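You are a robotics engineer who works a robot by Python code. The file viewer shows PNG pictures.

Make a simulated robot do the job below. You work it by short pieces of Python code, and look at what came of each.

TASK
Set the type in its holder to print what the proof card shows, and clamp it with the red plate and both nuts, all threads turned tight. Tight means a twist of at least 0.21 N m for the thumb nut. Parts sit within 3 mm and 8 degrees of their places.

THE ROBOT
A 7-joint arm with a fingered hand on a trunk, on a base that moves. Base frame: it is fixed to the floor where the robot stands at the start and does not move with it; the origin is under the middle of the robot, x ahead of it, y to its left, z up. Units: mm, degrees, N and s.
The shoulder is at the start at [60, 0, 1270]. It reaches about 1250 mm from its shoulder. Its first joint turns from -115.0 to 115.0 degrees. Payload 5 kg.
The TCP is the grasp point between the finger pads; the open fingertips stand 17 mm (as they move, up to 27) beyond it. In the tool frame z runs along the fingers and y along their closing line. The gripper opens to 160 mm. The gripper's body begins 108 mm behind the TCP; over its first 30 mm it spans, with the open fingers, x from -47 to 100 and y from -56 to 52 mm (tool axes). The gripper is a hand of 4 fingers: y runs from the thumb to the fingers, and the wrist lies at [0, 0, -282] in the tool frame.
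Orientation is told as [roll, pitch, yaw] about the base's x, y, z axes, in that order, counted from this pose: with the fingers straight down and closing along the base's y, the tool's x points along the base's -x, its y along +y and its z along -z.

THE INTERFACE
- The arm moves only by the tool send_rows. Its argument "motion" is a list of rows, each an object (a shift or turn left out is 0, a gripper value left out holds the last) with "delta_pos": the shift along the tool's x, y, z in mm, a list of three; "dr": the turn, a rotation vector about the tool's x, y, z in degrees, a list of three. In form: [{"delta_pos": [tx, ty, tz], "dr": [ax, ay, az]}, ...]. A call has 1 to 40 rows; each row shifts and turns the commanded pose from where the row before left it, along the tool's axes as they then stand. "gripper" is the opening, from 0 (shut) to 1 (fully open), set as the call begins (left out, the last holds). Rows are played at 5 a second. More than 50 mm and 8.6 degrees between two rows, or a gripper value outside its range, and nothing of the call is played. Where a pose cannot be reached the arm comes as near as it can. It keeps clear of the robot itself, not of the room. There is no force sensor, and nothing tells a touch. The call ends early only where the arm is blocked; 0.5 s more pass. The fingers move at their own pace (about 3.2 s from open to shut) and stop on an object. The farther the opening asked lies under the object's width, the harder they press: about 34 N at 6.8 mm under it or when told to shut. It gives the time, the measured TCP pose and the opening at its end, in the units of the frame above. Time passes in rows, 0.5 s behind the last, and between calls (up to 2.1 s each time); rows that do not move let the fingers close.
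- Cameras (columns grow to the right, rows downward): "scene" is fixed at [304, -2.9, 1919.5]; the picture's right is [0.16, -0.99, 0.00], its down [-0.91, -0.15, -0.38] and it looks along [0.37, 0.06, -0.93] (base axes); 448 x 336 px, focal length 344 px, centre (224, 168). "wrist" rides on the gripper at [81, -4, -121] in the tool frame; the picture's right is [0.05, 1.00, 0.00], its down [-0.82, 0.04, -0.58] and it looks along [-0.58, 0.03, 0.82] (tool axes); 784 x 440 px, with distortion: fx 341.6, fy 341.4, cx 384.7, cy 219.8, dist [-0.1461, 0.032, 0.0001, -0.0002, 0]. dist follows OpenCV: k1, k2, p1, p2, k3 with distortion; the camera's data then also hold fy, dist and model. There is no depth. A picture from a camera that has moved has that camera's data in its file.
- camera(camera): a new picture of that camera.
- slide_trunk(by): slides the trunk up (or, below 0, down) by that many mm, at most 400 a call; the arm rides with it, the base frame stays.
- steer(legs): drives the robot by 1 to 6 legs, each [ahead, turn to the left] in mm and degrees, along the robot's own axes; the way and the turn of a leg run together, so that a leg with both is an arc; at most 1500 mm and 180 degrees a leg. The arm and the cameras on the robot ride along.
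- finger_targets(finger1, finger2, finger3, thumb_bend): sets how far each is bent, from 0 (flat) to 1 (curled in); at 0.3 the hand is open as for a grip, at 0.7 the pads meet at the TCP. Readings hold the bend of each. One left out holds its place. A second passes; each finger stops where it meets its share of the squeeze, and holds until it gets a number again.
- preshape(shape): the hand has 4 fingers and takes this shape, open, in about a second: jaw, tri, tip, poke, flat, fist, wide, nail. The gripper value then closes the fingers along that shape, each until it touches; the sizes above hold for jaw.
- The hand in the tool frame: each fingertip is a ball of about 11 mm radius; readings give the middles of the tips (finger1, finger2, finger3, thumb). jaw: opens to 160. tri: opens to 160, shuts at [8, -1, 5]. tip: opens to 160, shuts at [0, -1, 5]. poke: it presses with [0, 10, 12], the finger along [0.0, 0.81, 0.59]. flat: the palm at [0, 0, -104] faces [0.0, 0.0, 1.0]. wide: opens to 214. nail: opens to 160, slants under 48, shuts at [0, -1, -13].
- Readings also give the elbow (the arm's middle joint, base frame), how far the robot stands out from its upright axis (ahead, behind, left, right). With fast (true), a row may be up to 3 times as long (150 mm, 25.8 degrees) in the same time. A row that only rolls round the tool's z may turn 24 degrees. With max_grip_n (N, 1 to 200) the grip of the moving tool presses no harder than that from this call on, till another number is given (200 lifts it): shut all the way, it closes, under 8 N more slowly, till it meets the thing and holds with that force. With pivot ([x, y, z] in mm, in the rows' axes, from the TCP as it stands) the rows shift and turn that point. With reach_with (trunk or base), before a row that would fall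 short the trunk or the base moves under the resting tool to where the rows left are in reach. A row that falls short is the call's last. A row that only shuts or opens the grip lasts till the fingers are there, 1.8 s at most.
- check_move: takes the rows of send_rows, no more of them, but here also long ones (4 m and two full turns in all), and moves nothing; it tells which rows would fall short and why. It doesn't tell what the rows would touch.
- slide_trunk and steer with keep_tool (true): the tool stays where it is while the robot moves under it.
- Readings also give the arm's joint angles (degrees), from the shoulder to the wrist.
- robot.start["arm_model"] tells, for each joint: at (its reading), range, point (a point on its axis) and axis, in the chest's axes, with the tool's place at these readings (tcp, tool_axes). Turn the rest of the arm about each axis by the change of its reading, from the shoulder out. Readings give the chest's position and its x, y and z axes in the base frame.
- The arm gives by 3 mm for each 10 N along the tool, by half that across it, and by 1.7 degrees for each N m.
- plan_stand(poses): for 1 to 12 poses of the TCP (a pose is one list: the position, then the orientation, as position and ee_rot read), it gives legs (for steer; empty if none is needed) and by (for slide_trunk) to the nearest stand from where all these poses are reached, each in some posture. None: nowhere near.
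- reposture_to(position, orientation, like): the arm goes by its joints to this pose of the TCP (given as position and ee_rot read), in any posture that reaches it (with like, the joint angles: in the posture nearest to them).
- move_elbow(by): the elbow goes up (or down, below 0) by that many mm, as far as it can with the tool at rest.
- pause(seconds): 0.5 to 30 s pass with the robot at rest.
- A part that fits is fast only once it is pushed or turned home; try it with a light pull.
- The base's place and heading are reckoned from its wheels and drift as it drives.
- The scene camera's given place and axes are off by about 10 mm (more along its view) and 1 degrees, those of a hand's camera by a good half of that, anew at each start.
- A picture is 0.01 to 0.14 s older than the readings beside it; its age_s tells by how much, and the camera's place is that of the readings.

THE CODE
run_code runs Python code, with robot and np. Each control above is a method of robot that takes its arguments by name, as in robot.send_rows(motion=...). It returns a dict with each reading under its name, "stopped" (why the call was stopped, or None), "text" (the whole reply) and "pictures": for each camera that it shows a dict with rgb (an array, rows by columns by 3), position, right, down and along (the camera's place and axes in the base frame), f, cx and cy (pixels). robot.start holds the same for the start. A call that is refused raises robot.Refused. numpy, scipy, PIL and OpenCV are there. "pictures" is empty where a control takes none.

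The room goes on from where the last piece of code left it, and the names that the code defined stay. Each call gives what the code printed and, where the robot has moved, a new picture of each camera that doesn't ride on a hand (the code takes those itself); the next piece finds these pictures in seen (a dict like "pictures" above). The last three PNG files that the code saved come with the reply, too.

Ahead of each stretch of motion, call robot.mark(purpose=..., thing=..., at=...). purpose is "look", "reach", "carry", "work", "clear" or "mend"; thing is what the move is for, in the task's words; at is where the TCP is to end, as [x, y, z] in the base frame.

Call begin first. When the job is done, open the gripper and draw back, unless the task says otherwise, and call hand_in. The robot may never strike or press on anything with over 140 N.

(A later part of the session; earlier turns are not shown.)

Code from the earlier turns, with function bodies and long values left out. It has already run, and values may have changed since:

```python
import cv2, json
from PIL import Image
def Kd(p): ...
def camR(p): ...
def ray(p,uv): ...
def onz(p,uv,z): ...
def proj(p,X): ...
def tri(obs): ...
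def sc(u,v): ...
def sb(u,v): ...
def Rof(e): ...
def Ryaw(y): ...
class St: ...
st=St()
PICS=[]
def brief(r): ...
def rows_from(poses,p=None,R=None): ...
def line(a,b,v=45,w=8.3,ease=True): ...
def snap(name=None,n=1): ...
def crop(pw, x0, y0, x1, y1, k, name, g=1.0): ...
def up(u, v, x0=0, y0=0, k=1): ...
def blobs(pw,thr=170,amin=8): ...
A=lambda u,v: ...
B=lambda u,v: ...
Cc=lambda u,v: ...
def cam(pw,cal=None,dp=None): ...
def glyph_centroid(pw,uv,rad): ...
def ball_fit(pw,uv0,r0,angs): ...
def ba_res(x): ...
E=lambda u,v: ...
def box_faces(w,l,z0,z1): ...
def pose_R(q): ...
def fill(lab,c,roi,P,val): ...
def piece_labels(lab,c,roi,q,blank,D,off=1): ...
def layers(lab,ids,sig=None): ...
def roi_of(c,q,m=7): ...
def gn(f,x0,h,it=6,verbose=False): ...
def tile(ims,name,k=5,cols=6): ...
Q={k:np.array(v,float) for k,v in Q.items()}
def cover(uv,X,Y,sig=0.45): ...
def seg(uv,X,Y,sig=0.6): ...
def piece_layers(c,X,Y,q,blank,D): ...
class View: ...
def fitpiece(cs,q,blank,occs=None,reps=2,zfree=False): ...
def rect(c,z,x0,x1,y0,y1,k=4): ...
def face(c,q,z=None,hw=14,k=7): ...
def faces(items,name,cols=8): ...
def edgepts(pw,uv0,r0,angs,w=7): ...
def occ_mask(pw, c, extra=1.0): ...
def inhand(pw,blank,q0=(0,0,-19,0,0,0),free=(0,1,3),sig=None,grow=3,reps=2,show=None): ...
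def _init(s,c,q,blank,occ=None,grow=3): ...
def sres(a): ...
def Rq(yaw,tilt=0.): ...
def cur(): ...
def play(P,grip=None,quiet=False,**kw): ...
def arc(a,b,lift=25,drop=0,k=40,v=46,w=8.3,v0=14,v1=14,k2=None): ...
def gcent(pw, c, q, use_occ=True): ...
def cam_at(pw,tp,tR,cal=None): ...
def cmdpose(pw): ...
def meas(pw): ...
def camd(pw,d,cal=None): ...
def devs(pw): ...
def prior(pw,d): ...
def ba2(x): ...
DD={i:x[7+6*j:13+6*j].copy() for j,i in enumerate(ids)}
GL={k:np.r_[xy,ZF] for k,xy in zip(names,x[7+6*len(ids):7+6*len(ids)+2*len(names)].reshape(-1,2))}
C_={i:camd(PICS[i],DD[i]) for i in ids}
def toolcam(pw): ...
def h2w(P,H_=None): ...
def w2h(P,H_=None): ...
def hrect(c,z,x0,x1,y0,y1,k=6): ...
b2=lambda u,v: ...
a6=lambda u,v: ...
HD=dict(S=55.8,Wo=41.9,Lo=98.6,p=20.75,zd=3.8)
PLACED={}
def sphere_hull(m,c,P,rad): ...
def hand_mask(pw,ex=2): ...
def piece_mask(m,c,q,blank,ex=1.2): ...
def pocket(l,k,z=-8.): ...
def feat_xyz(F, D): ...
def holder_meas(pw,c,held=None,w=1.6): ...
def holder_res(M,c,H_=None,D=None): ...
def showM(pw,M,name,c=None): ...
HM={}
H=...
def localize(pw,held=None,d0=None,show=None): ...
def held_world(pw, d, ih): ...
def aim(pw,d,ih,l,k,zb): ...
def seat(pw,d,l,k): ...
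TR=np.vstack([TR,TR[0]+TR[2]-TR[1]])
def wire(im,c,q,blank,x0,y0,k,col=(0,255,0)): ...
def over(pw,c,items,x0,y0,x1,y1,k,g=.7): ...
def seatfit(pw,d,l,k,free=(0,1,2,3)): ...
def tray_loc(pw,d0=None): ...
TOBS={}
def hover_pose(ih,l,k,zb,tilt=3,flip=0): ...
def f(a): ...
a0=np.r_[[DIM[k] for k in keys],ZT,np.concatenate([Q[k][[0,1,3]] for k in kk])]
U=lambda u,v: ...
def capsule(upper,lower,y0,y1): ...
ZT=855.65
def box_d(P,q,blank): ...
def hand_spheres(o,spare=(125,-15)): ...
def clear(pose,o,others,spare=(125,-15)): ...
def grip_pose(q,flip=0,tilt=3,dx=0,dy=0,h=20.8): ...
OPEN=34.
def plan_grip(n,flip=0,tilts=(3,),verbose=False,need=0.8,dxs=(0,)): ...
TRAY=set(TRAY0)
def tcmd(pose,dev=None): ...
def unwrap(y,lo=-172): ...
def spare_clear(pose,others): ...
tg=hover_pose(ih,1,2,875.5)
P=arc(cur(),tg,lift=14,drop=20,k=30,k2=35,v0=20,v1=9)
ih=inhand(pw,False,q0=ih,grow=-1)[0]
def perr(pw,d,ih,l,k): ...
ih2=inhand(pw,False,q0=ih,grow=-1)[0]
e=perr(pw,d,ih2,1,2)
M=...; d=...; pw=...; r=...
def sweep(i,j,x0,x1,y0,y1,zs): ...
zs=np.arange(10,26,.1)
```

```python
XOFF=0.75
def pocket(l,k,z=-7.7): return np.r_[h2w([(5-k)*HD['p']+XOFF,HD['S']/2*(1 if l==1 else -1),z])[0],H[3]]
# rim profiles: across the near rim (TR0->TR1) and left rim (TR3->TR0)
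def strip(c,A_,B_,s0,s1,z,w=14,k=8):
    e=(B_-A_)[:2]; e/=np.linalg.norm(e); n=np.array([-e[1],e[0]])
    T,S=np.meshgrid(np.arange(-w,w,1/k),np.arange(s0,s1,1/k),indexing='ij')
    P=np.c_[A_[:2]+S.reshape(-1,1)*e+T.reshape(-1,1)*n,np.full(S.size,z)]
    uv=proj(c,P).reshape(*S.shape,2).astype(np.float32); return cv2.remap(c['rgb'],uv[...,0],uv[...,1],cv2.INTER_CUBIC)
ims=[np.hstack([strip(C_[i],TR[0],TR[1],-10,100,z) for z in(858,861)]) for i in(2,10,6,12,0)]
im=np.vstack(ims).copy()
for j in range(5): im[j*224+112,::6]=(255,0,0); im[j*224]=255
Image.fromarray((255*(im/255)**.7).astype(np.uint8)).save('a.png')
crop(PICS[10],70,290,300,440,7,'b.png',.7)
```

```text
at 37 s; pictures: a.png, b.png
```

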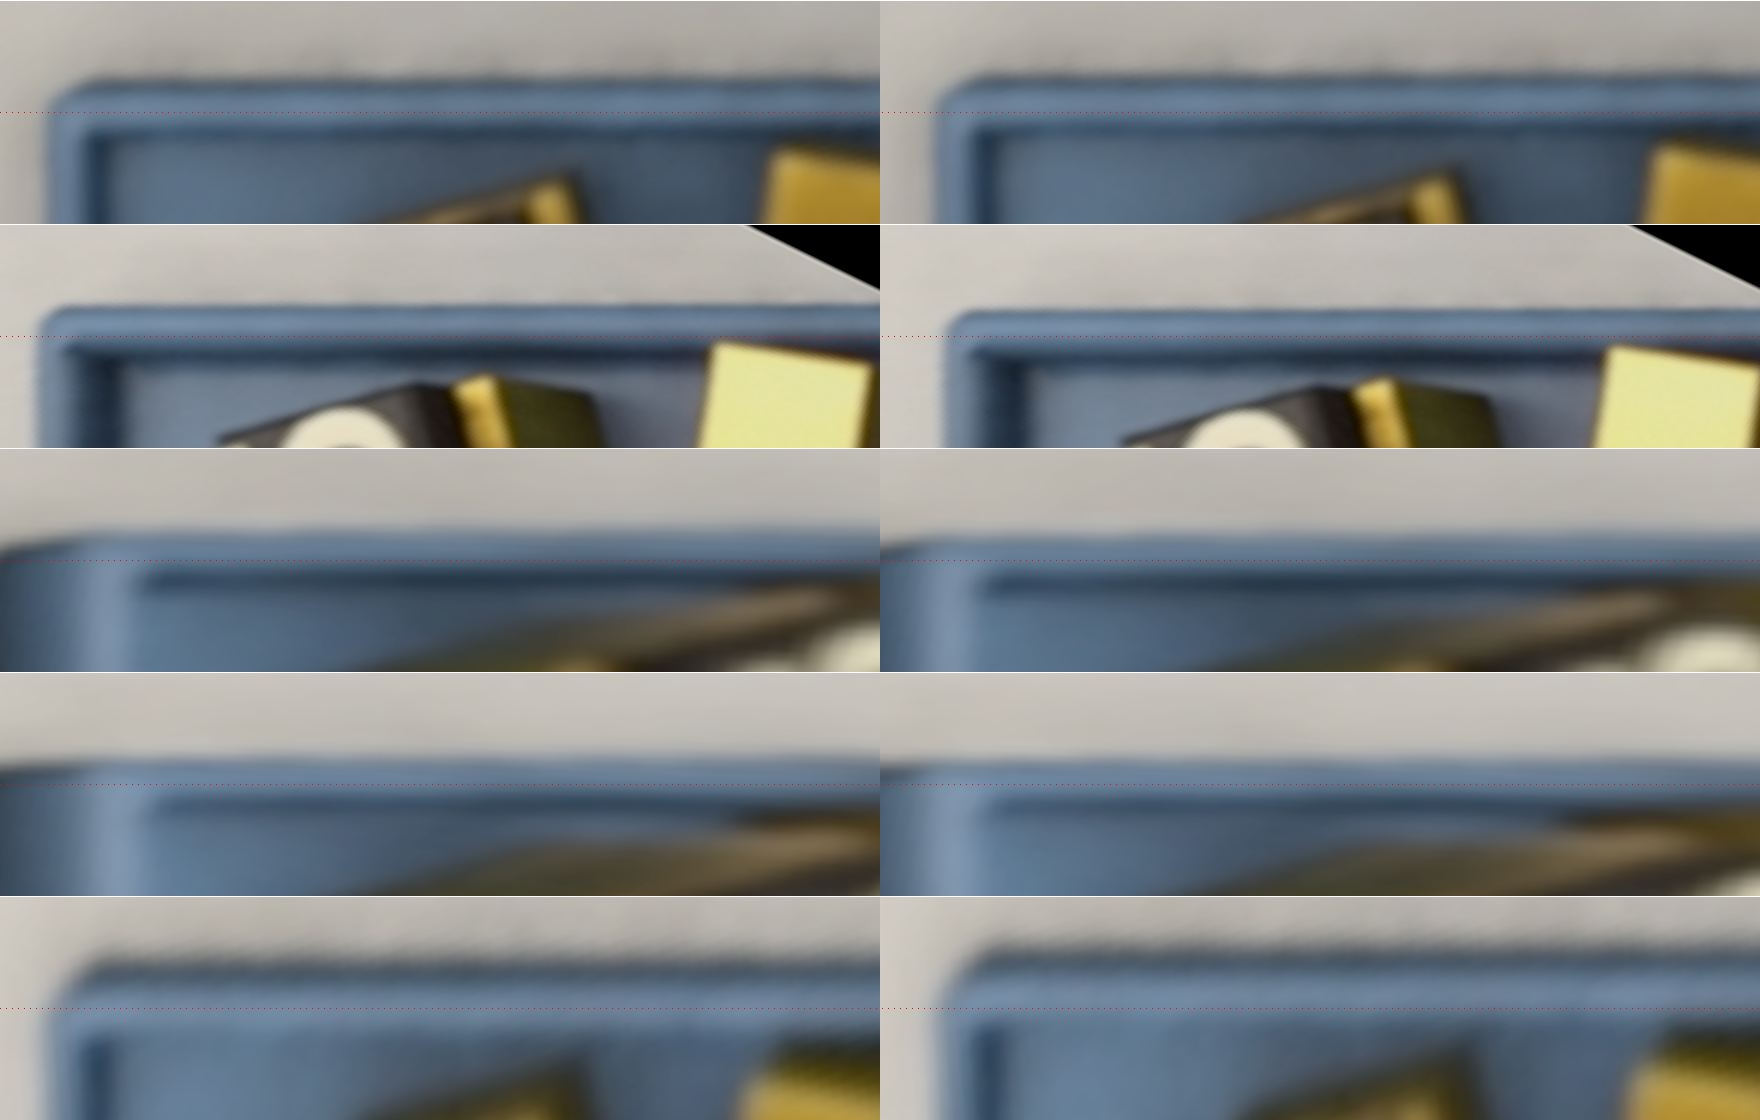

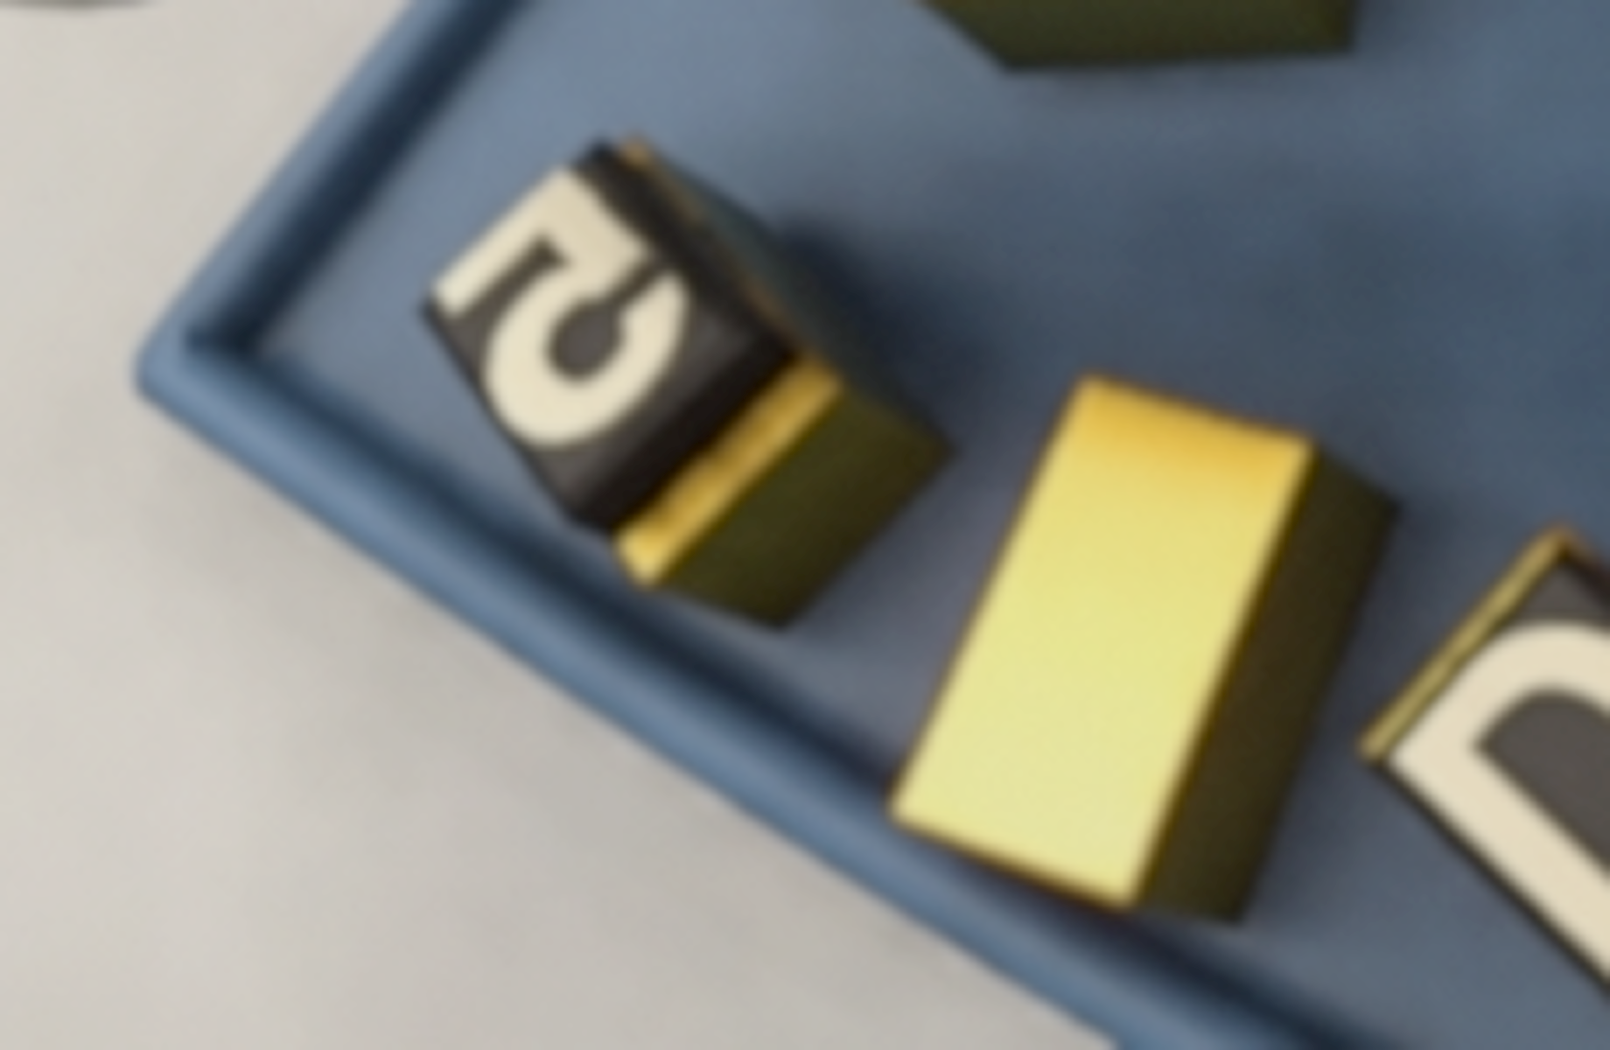

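```python
DEV_T=np.array([1.1,.9,0.2]); DEV_H=np.array([0.6,0.0,1.1])
def reach(n,flip=0,tilt=3,dx=0,dy=0,h=20.8,lo=-250,lift=24,drop=24,grip=None,thing=None):
    gp=grip_pose(Q[n],flip,tilt,dx,dy,h); gp[3]=unwrap(gp[3],lo)
    oth={m:Q[m] for m in TRAY if m!=n}; print(n,gp,clear(gp,OPEN,oth)[:3],spare_clear(gp,oth))
    robot.mark(purpose='reach',thing=thing or ('blank' if n[0]=='b' else 'type '+n[0]),at=[float(v) for v in gp[:3]])
    P=arc(cur(),tcmd(gp),lift=lift,drop=drop,k=32,k2=40,v0=12,v1=8)
    ck=robot.check_move(motion=rows_from([(a[:3],Rq(a[3],a[4])) for a in P]))['text']
    if not ck.startswith('every row is in reach'): print(ck); raise RuntimeError('reach')
    play(P,grip=grip)
    return look_piece(n,gp)
def look_piece(n,gp):
    pw=snap(n=1); GLn=GL.pop(n,None)
    d,ob=tray_loc(pw); DD[len(PICS)-1]=d; TOBS[len(PICS)-1]=ob; c=camd(pw,d)
    q,e,_=fitpiece([c],Q[n],n[0]=='b',[occ_mask(pw,None)],reps=3)
    rel=(q[:3]-c['Tp'])@pose_R([0,0,0,pw['cmd'][3]+d[5]]); dyaw=(q[3]-pw['cmd'][3]-d[5]+90)%180-90
    print('piece',q,round(e,2),'was',Q[n],'rel to tool',rel,'dyaw',round(dyaw,2))
    return pw,d,q,rel,dyaw
pw,d,q,rel,dyaw=reach('b2',180,h=22.2)
crop(pw,150,120,670,400,3,'c.png',0.7)
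```

```text
b2 [673.15 -50.2  877.85 -55.47   3.  ] [(2.0, 'rim'), (4.0, '2b'), (12.6, 'G')] [(13.4, '4'), (11.7, 'L'), (9.0, 'L'), (12.7, 'L')]
t 40.1 pos [672.4, -50.5, 880.0] rot [3.1, -0.1, -55.6] w 32.5 stop None | cmd [672.05 -51.1  877.65] -55.47 | j [8.9, 47.6, 4.2, 111.6, -3.6, 18.5, -37.2]
pic 20
tray loc [-0.31  1.09  1.21 -0.1  -0.14 -0.21] {'5': 0.3, 'P': 3.7, 'D': 0.6, 'L': 0.8, '3': 0.3} read [0.35 0.6  2.35]
piece [672.35 -49.96 855.65 124.53] 1.35 was [673.15 -50.2  855.65 124.53] rel to tool [  0.3    0.54 -23.21] dyaw 0.21
at 40 s; pictures: scene, c.png
```

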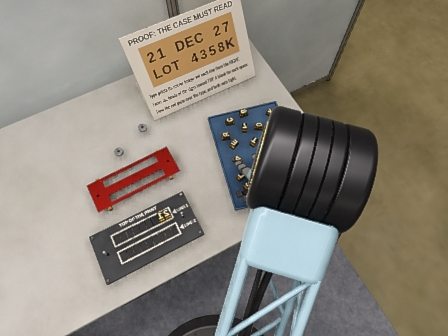

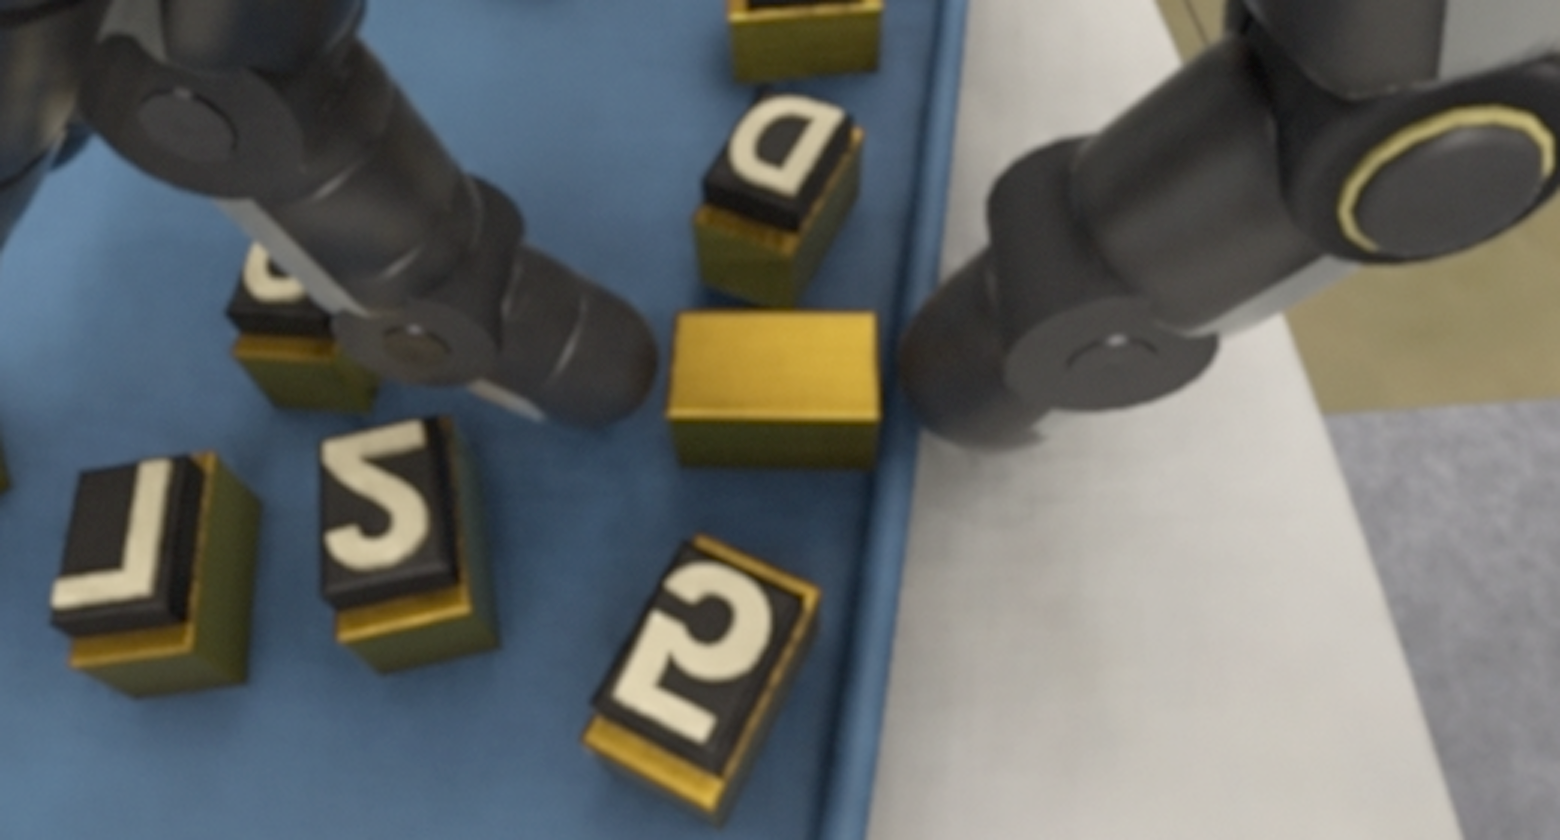

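```python
a1=cur(); a1[2]-=1.5
play([a1])
r=robot.finger_targets(finger1=0.0,finger2=0.69,finger3=0.0,thumb_bend=0.69); st.last=r; brief(r); print(r['bend'],r['fingertips'])
pw=snap(n=1); GRIP=pw; crop(pw,280,160,540,330,5,'b.png',0.7)
d,ob=tray_loc(GRIP,d); zb=ZT-camd(GRIP,d)['Tp'][2]
ih=inhand(GRIP,True,q0=(0,0,zb,0,0,0),show='a.png')[0]; print(ih)
```

```text
t 40.6 pos [671.9, -50.4, 877.7] rot [3.1, -0.1, -55.6] w 32.8 stop None | cmd [672.05 -51.1  876.15] -55.47 | j [8.9, 47.8, 4.1, 111.5, -3.6, 18.4, -37.1]
t 41.9 pos [670.4, -51.1, 879.1] rot [3.0, -0.1, -55.6] w 126.8 stop None | cmd [672.05 -51.1  876.15] -55.47 | j [8.7, 47.6, 3.9, 111.5, -3.6, 18.7, -37.1]
[0.07, 0.61, 0.07, 0.67] [[31.0, 116.9, -8.1], [0.0, 26.8, 10.3], [-30.1, 115.6, -8.3], [0.0, -21.3, 5.0]]
pic 21
tray loc [-1.11  0.28  2.71 -0.27  0.02 -0.21] {'5': 0.3, 'P': 3.3, 'D': 0.5, 'L': 0.8, '3': 0.5} read [-1.65  0.    2.95]
[  1.4    1.34 -23.21   2.91   0.     0.  ]
at 42 s; pictures: scene, b.png, a.png
```

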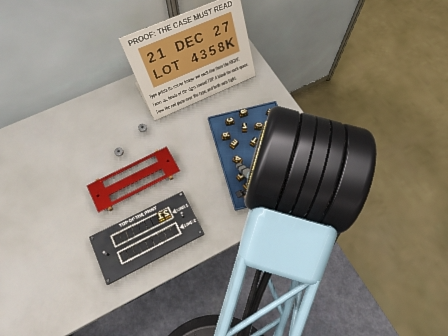

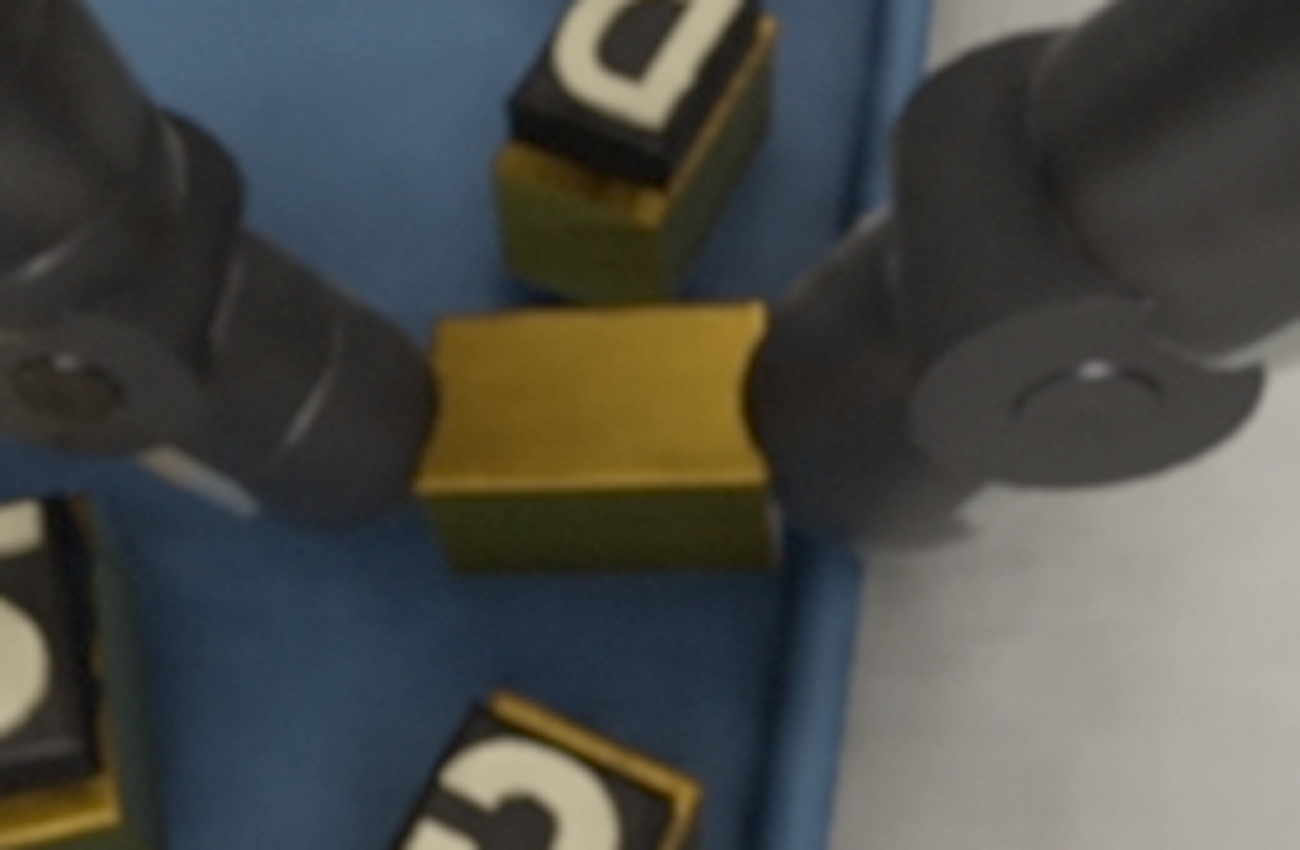

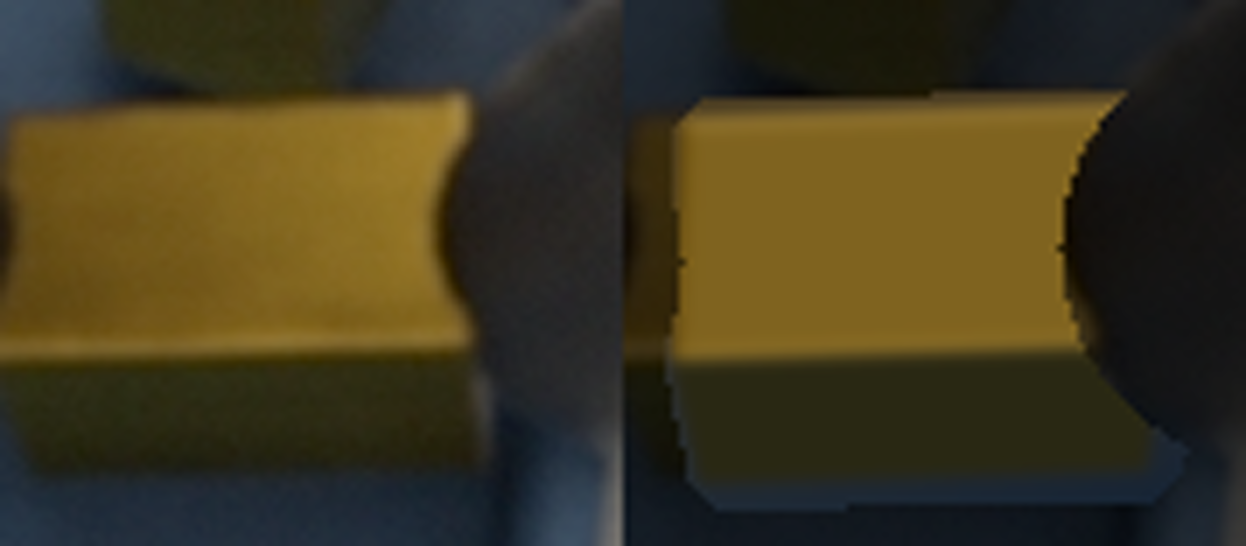

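```python
print(inhand(GRIP,True,q0=(1,4.5,zb,0,0,0),free=range(6),sig=[5,5,2,8,8,8],reps=3,show='a.png'))
print(inhand(GRIP,True,q0=(1,4.5,zb,2,0,0),reps=3))
print(r['text'])
```

```text
(array([  2.32,   2.83, -24.02,  -1.5 ,  -7.75,  -1.58]), np.float64(1.0478705205053607))
(array([  1.34,   4.41, -23.21,   3.2 ,   0.  ,   0.  ]), np.float64(1.0642811857423138))
clock: 41.9
position: [670.4, -51.1, 879.1]
ee_rot: [3.0, -0.1, -55.6]
grip_width: 126.8
shape: fingers
bend: [0.07, 0.61, 0.07, 0.67]
fingertips: [[31.0, 116.9, -8.1], [0.0, 26.8, 10.3], [-30.1, 115.6, -8.3], [0.0, -21.3, 5.0]]
joint angles: [8.7, 47.6, 3.9, 111.5, -3.6, 18.7, -37.1]
elbow: [454.6, -55.0, 1574.6]
trunk travel left (down, up): [-625.0, 365.0]
robot x, y, heading: [5.8, -2.3, 0.3]
stands out: [802.0, 310.0, 350.0, 350.0]
chest position: [-0.9, 0.5, 1270.7]
chest axes: [[1.0, -0.0001, 0.0004], [0.0001, 1.0, 0.0], [-0.0004, 0.0, 1.0]]
at 42 s; pictures: a.png
```

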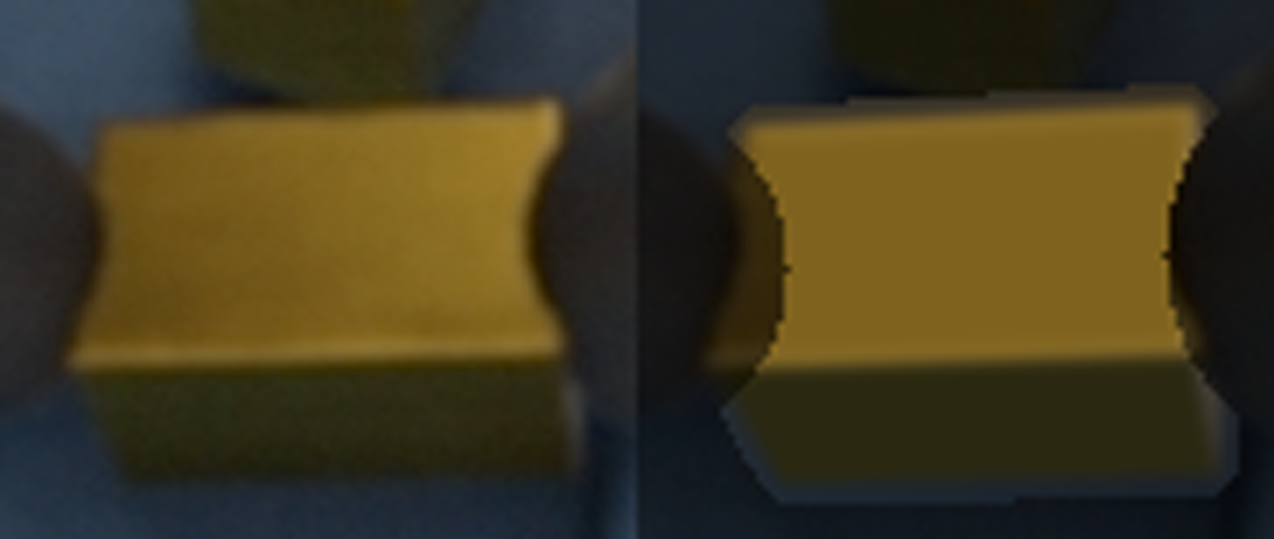

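```python
robot.mark(purpose='mend',thing='blank',at=[float(v) for v in st.p])
r=play([cur()],grip=34/160); print(r['shape'],r['bend'],r['fingertips'])
pw,d,q,rel,dyaw=look_piece('b2',None)
crop(pw,280,160,540,330,5,'b.png',0.7)
```

```text
t 42.7 pos [672.1, -50.4, 880.6] rot [3.0, -0.1, -55.6] w 15.7 stop None | cmd [672.05 -51.1  876.15] -55.47 | j [8.7, 47.6, 4.0, 111.5, -3.6, 18.7, -37.0]
tip [0.08, 0.59, 0.1, 0.66] [[31.0, 115.9, -8.0], [-0.1, 29.9, 9.9], [-30.0, 114.2, -5.8], [0.5, -21.7, 5.1]]
pic 22
tray loc [-0.17  0.93  2.63 -0.21 -0.03 -0.16] {'5': 0.3, 'P': 3.6, 'D': 0.4, 'L': 0.9, '3': 0.4} read [0.05 0.7  4.45]
piece [676.59 -47.7  855.65 124.16] 1.16 was [673.15 -50.2  855.65 124.53] rel to tool [  0.62   5.28 -23.13] dyaw -0.21
at 43 s; pictures: scene, b.png
```

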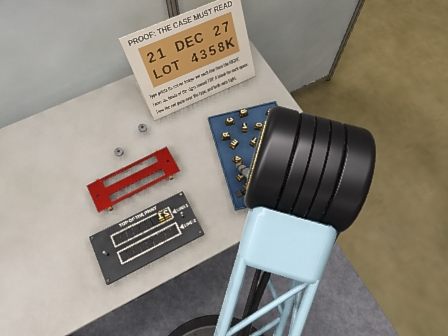

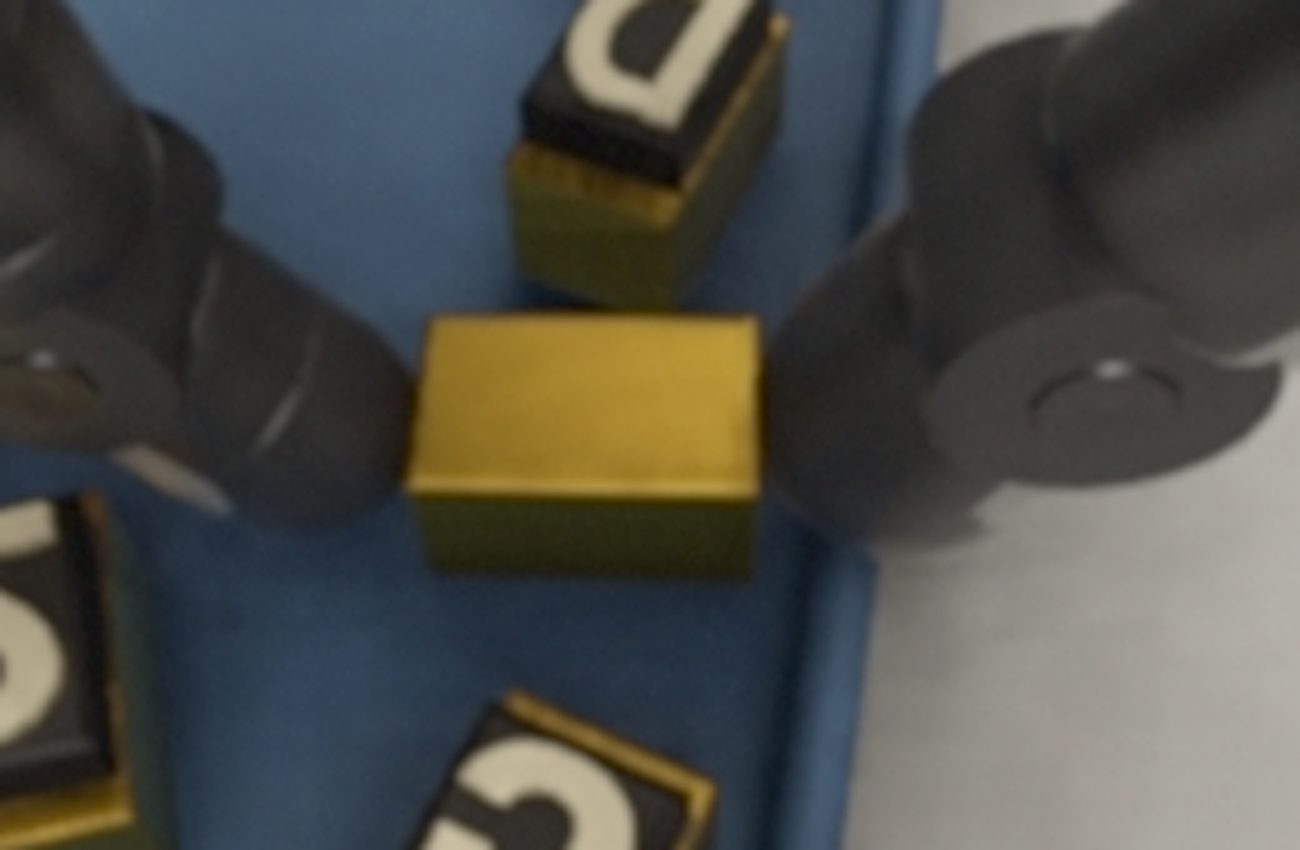

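```python
Q['b2']=q
a1=cur(); a1[2]+=1.5
r=play([a1,a1]); print(r['shape'],r['bend'],r['fingertips'])
pw,d,q,rel,dyaw=look_piece('b2',None)
crop(pw,150,120,670,400,3,'c.png',0.7)
```

```text
t 43.9 pos [672.6, -49.8, 879.1] rot [3.0, -0.2, -55.6] w 34.7 stop None | cmd [672.05 -51.1  877.65] -55.47 | j [8.9, 47.7, 4.1, 111.5, -3.6, 18.4, -37.2]
tip [0.02, 0.61, 0.02, 0.61] [[28.9, 124.1, -15.2], [0.3, 28.7, 7.7], [-30.0, 125.4, -14.3], [0.2, -29.9, 4.2]]
pic 23
tray loc [ 0.29  1.15  0.09 -0.09 -0.12 -0.12] {'5': 0.2, 'P': 3.4, 'D': 0.5, 'L': 0.8, '3': 0.3} read [0.55 1.3  1.45]
piece [675.64 -48.34 855.65 124.27] 1.36 was [676.59 -47.7  855.65 124.16] rel to tool [  0.53   3.63 -22.09] dyaw -0.13
at 44 s; pictures: scene, c.png
```

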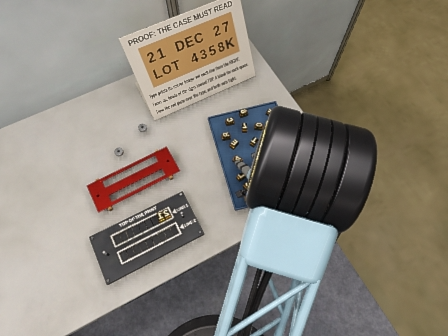

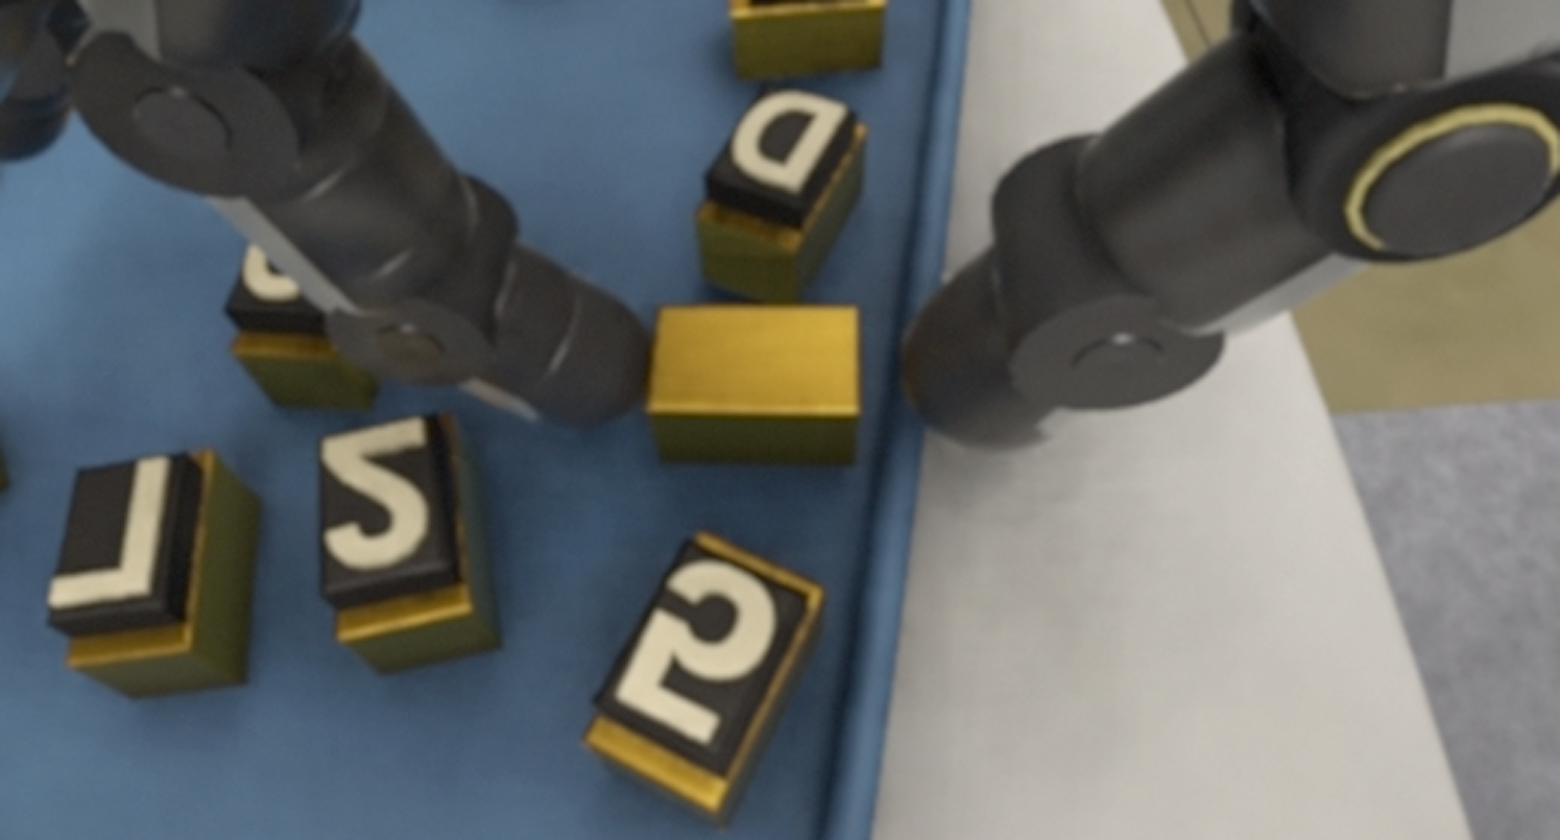

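```python
def close(n,d):
    r=play([cur()],grip=0.08,max_grip_n=10); print(r['bend'],r['fingertips'])
    pw=snap(n=1); d,ob=tray_loc(pw,d); DD[len(PICS)-1]=d; zb=ZT-camd(pw,d)['Tp'][2]
    ih,e=inhand(pw,n[0]=='b',q0=(0,0,zb,0,0,0),reps=3); ih6,e6=inhand(pw,n[0]=='b',q0=ih,free=(0,1,3,4,5),sig=[5,5,1,5,5,5])
    print('in hand',ih,round(e,2),'free',ih6,round(e6,2))
    return pw,ih,ih6
def carry(n,ih,l,k,zb=876,lift=36):
    tg=hover_pose(ih,l,k,zb); TRAY.discard(n)
    robot.mark(purpose='carry',thing='blank' if n[0]=='b' else 'type '+n[0],at=[float(tg[0]),float(tg[1]),float(tg[2]-6)])
    P=arc(cur(),tg,lift=lift,drop=22,k=34,k2=40,v0=7,v1=8)
    ck=robot.check_move(motion=rows_from([(a[:3],Rq(a[3],a[4])) for a in P]))['text']
    if not ck.startswith('every row is in reach'): print(ck); raise RuntimeError('reach')
    # lowest point of the load over the right stud
    W=w2h(np.array([a[:3] for a in P])); W=np.vstack([np.linspace(W[i],W[i+1],10) for i in range(len(W)-1)]); near=np.hypot(W[:,0]-123.5,W[:,1])<38
    if near.any(): print('over stud by',(W[near,2]+ih[2]-33.6).min().round(1))
    r=play(P)
    if r['grip_width']<22: raise RuntimeError('lost')
    return measure(n,ih,l,k)
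def measure(n,ih,l,k):
    pw=snap(n=1); b=n[0]=='b'
    d,M=localize(pw,(ih,b)); DD[len(PICS)-1]=d; HM[len(PICS)-1]=M
    ih2,e=inhand(pw,b,q0=ih,grow=-1 if not b else 1); er=perr(pw,d,ih2,l,k); print('in hand',ih2,round(e,2),'err',er)
    return pw,d,ih2,er
GRIP,ih,ih6=close('b2',d); crop(GRIP,280,160,540,330,5,'b.png',0.7)
if max(abs(ih6[4:]))<3.5 and abs(ih[0])<2:
    pw,d,ih2,er=carry('b2',ih,1,3); crop(pw,280,130,540,360,5,'c.png',0.7)
```

```text
t 45.2 pos [672.4, -49.9, 879.2] rot [2.9, -0.1, -55.6] w 25.1 stop None | cmd [672.05 -51.1  877.65] -55.47 | j [8.9, 47.7, 4.1, 111.5, -3.6, 18.5, -37.1]
[0.14, 0.64, 0.14, 0.63] [[29.4, 110.9, -3.8], [-0.7, 21.9, 5.1], [-30.7, 109.4, -4.2], [-0.1, -25.7, 4.2]]
pic 24
tray loc [ 0.17  1.1   0.22 -0.13 -0.08 -0.16] {'5': 0.4, 'P': 3.2, 'D': 0.6, 'L': 0.8, '2b': 0.2, '3': 0.4} read [0.35 1.2  1.55]
in hand [  0.83   0.07 -22.22  -0.65   0.     0.  ] 1.04 free [  1.22  -0.52 -22.22  -2.43  -2.89  -1.36] 1.03
over stud by 10.8
t 48.3 pos [531.8, 270.0, 898.1] rot [3.2, 0.2, -51.5] w 25.1 stop None | cmd [530.68 269.24 897.12] -51.25 | j [-28.8, 42.0, 0.8, 122.8, 0.8, 12.1, -9.9]
pic 25
loc [ 0.61  0.66  0.46  0.21 -0.02 -0.15] sd [0.07 0.08 0.15] n [109, 0, 44] mad 0.09 read [1.12 0.76 0.98] cam [0.97 1.86 0.46]
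in hand [  0.85   0.53 -22.22  -0.29   0.     0.  ] 1.2 err [ -0.96   0.93 875.36]
at 48 s; pictures: scene, b.png, c.png
```

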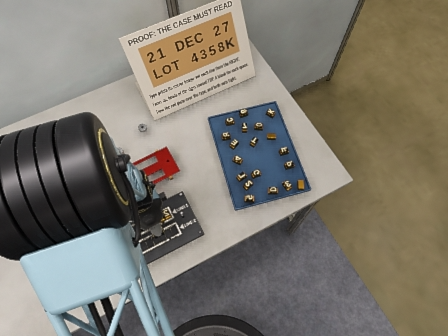

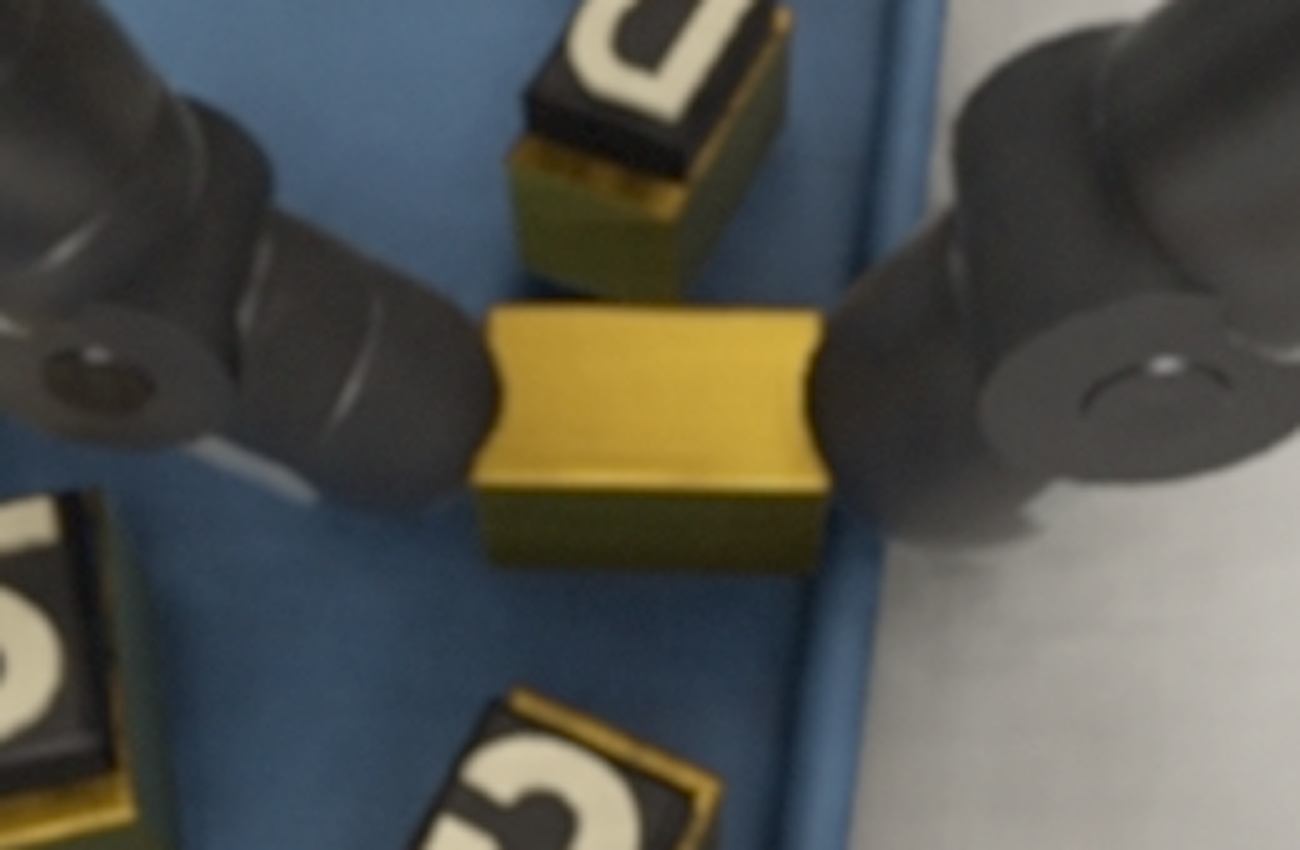

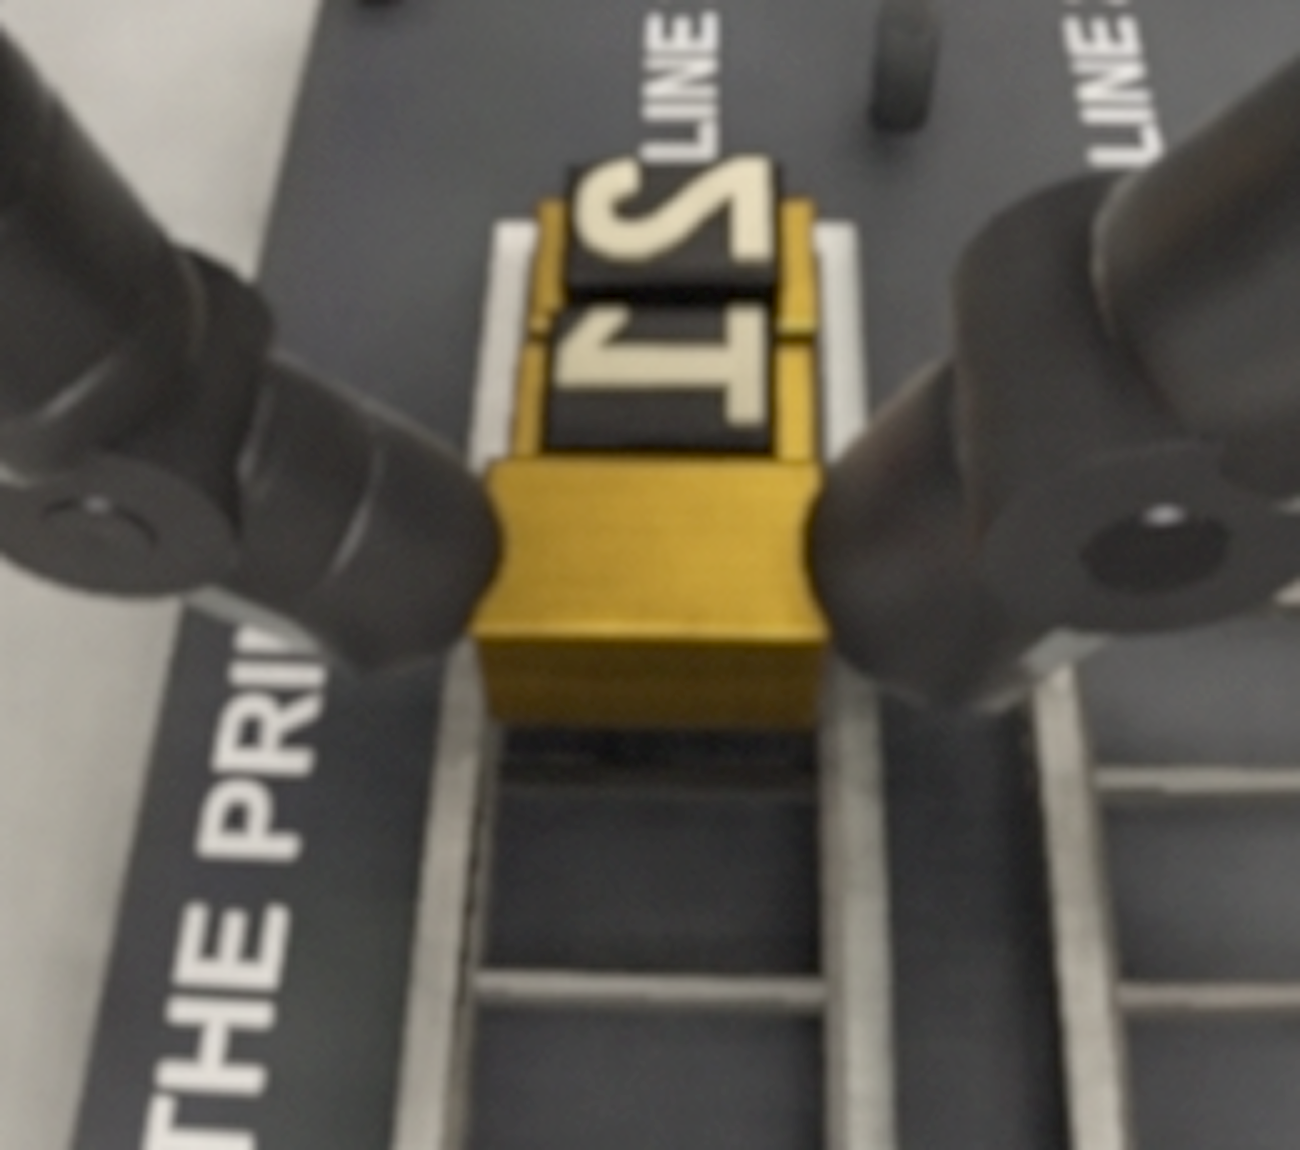

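```python
GL.pop('P',None)
def setdown(n,pw,d,ih,l,k,zb=869.6,op=34.):
    play(line(cur(),aim(pw,d,ih,l,k,zb),v=3.5,ease=False))
    pw,d,ih2,e=measure(n,ih,l,k)
    if abs(e[0])>1.0 or abs(e[1])>1.5 or e[2]>zb+2:
        crop(pw,280,130,540,360,5,'c.png',0.7); print('NOT RELEASED'); return False,pw,d,ih2
    robot.mark(purpose='clear',thing='blank' if n[0]=='b' else 'type '+n[0],at=[float(v) for v in st.p])
    play([cur()],grip=op/160); PLACED[(l,k)]=n
    pw=snap(n=2); d,M=localize(pw); DD[len(PICS)-1]=d; HM[len(PICS)-1]=M
    s1=seatfit(pw,d,l,k)[1]; s2=seatfit(pw,d,l,k,(0,1,3))[1]; print('SEAT',s1,s2)
    Image.fromarray(over(pw,camd(pw,d),[(pocket(l,k),n[0]=='b')],280,110,540,330,4)).save('s_%s.png'%n)
    return bool(abs(s2[0])<1.3 and abs(s2[1])<1.3 and abs(s2[3])<3),pw,d,ih2
ok,pw,d,ih=setdown('b2',pw,d,ih2,1,3); print(ok)
c=camd(PICS[24],DD[24])
for k in('D','3','5','L','2b','G'):
    qq,e,_=fitpiece([c],Q[k],False,[hand_mask(PICS[24],-2)>0]); print(k,qq,round(e,2),qq-Q[k])
print(plan_grip('D',0,(3,6),dxs=(-2,0,2)))
oth={m:Q[m] for m in TRAY if m!='D'}
for dx in(-2,0,2): print(dx,[(tl,clear(grip_pose(Q['D'],0,tl,dx,-1.5,21.7),34,oth)[:2]) for tl in(3,6)])
print(spare_clear(grip_pose(Q['D']),oth))
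```

```text
piece at [532.23 269.65 875.36] err(holder axes) [-0.96  0.93] yaw err 0.22 lean [ 0.15 -0.15]
t 49.0 pos [531.8, 268.5, 892.5] rot [3.1, 0.2, -51.5] w 25.1 stop None | cmd [530.54 267.91 891.36] -51.46 | j [-28.6, 42.6, 0.8, 122.8, 0.7, 11.5, -10.0]
pic 26
loc [0.54 0.52 0.63 0.18 0.   0.09] sd [0.06 0.08 0.14] n [110, 1, 37] mad 0.1 read [1.26 0.59 1.14] cam [2.13 2.6  0.47]
in hand [  0.8    0.91 -22.22  -0.32   0.     0.  ] 1.1 err [  0.02   0.22 869.77]
t 50.5 pos [530.7, 269.2, 893.0] rot [3.3, 0.1, -51.5] w 31.6 stop None | cmd [530.54 267.91 891.36] -51.46 | j [-28.7, 42.6, 0.8, 122.9, 0.7, 11.4, -9.9]
pic 27
loc [-0.37  0.49  0.51  0.22 -0.06  0.08] sd [0.06 0.07 0.13] n [117, 4, 44] mad 0.09 read [0.16 1.29 1.64] cam [-0.26  1.68  0.44]
SEAT [ 3.9   0.25 -8.07  0.09  0.    0.    1.42] [-0.44 -0.18  0.    0.25  0.    0.    1.5 ]
True
D [693.85 -80.98 855.65 192.9 ] 1.68 [ 0.13 -0.79  0.    1.66]
3 [ 720.31 -124.14  855.65  -48.78] 1.12 [0.12 0.12 0.   0.72]
5 [654.32  -9.78 855.65  10.15] 0.87 [0.13 0.2  0.   0.24]
L [725.59  26.25 855.65 226.6 ] 0.57 [-0.33  0.26  0.   -0.06]
2b [699.67   0.13 855.65  51.01] 0.72 [-0.23  0.17  0.   -0.06]
G [742.86 -19.75 855.65 391.94] 0.53 [-0.41  0.45  0.    0.06]
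(np.float64(3.8), 3, np.float64(20.5), 0, np.float64(-6.0), (0.8, '3'))
-2 [(3, [(-2.0, '3'), (11.0, 'rim')]), (6, [(-0.2, '3'), (11.8, 'rim')])]
0 [(3, [(-1.3, '3'), (9.4, 'rim')]), (6, [(0.6, '3'), (10.3, 'rim')])]
2 [(3, [(-0.4, '3'), (7.9, 'rim')]), (6, [(1.3, '3'), (8.9, 'rim')])]
[(22.4, 'b1'), (10.4, 'b1'), (9.1, 'b1'), (18.5, 'b1')]
at 51 s; pictures: scene, s_b2.png
```

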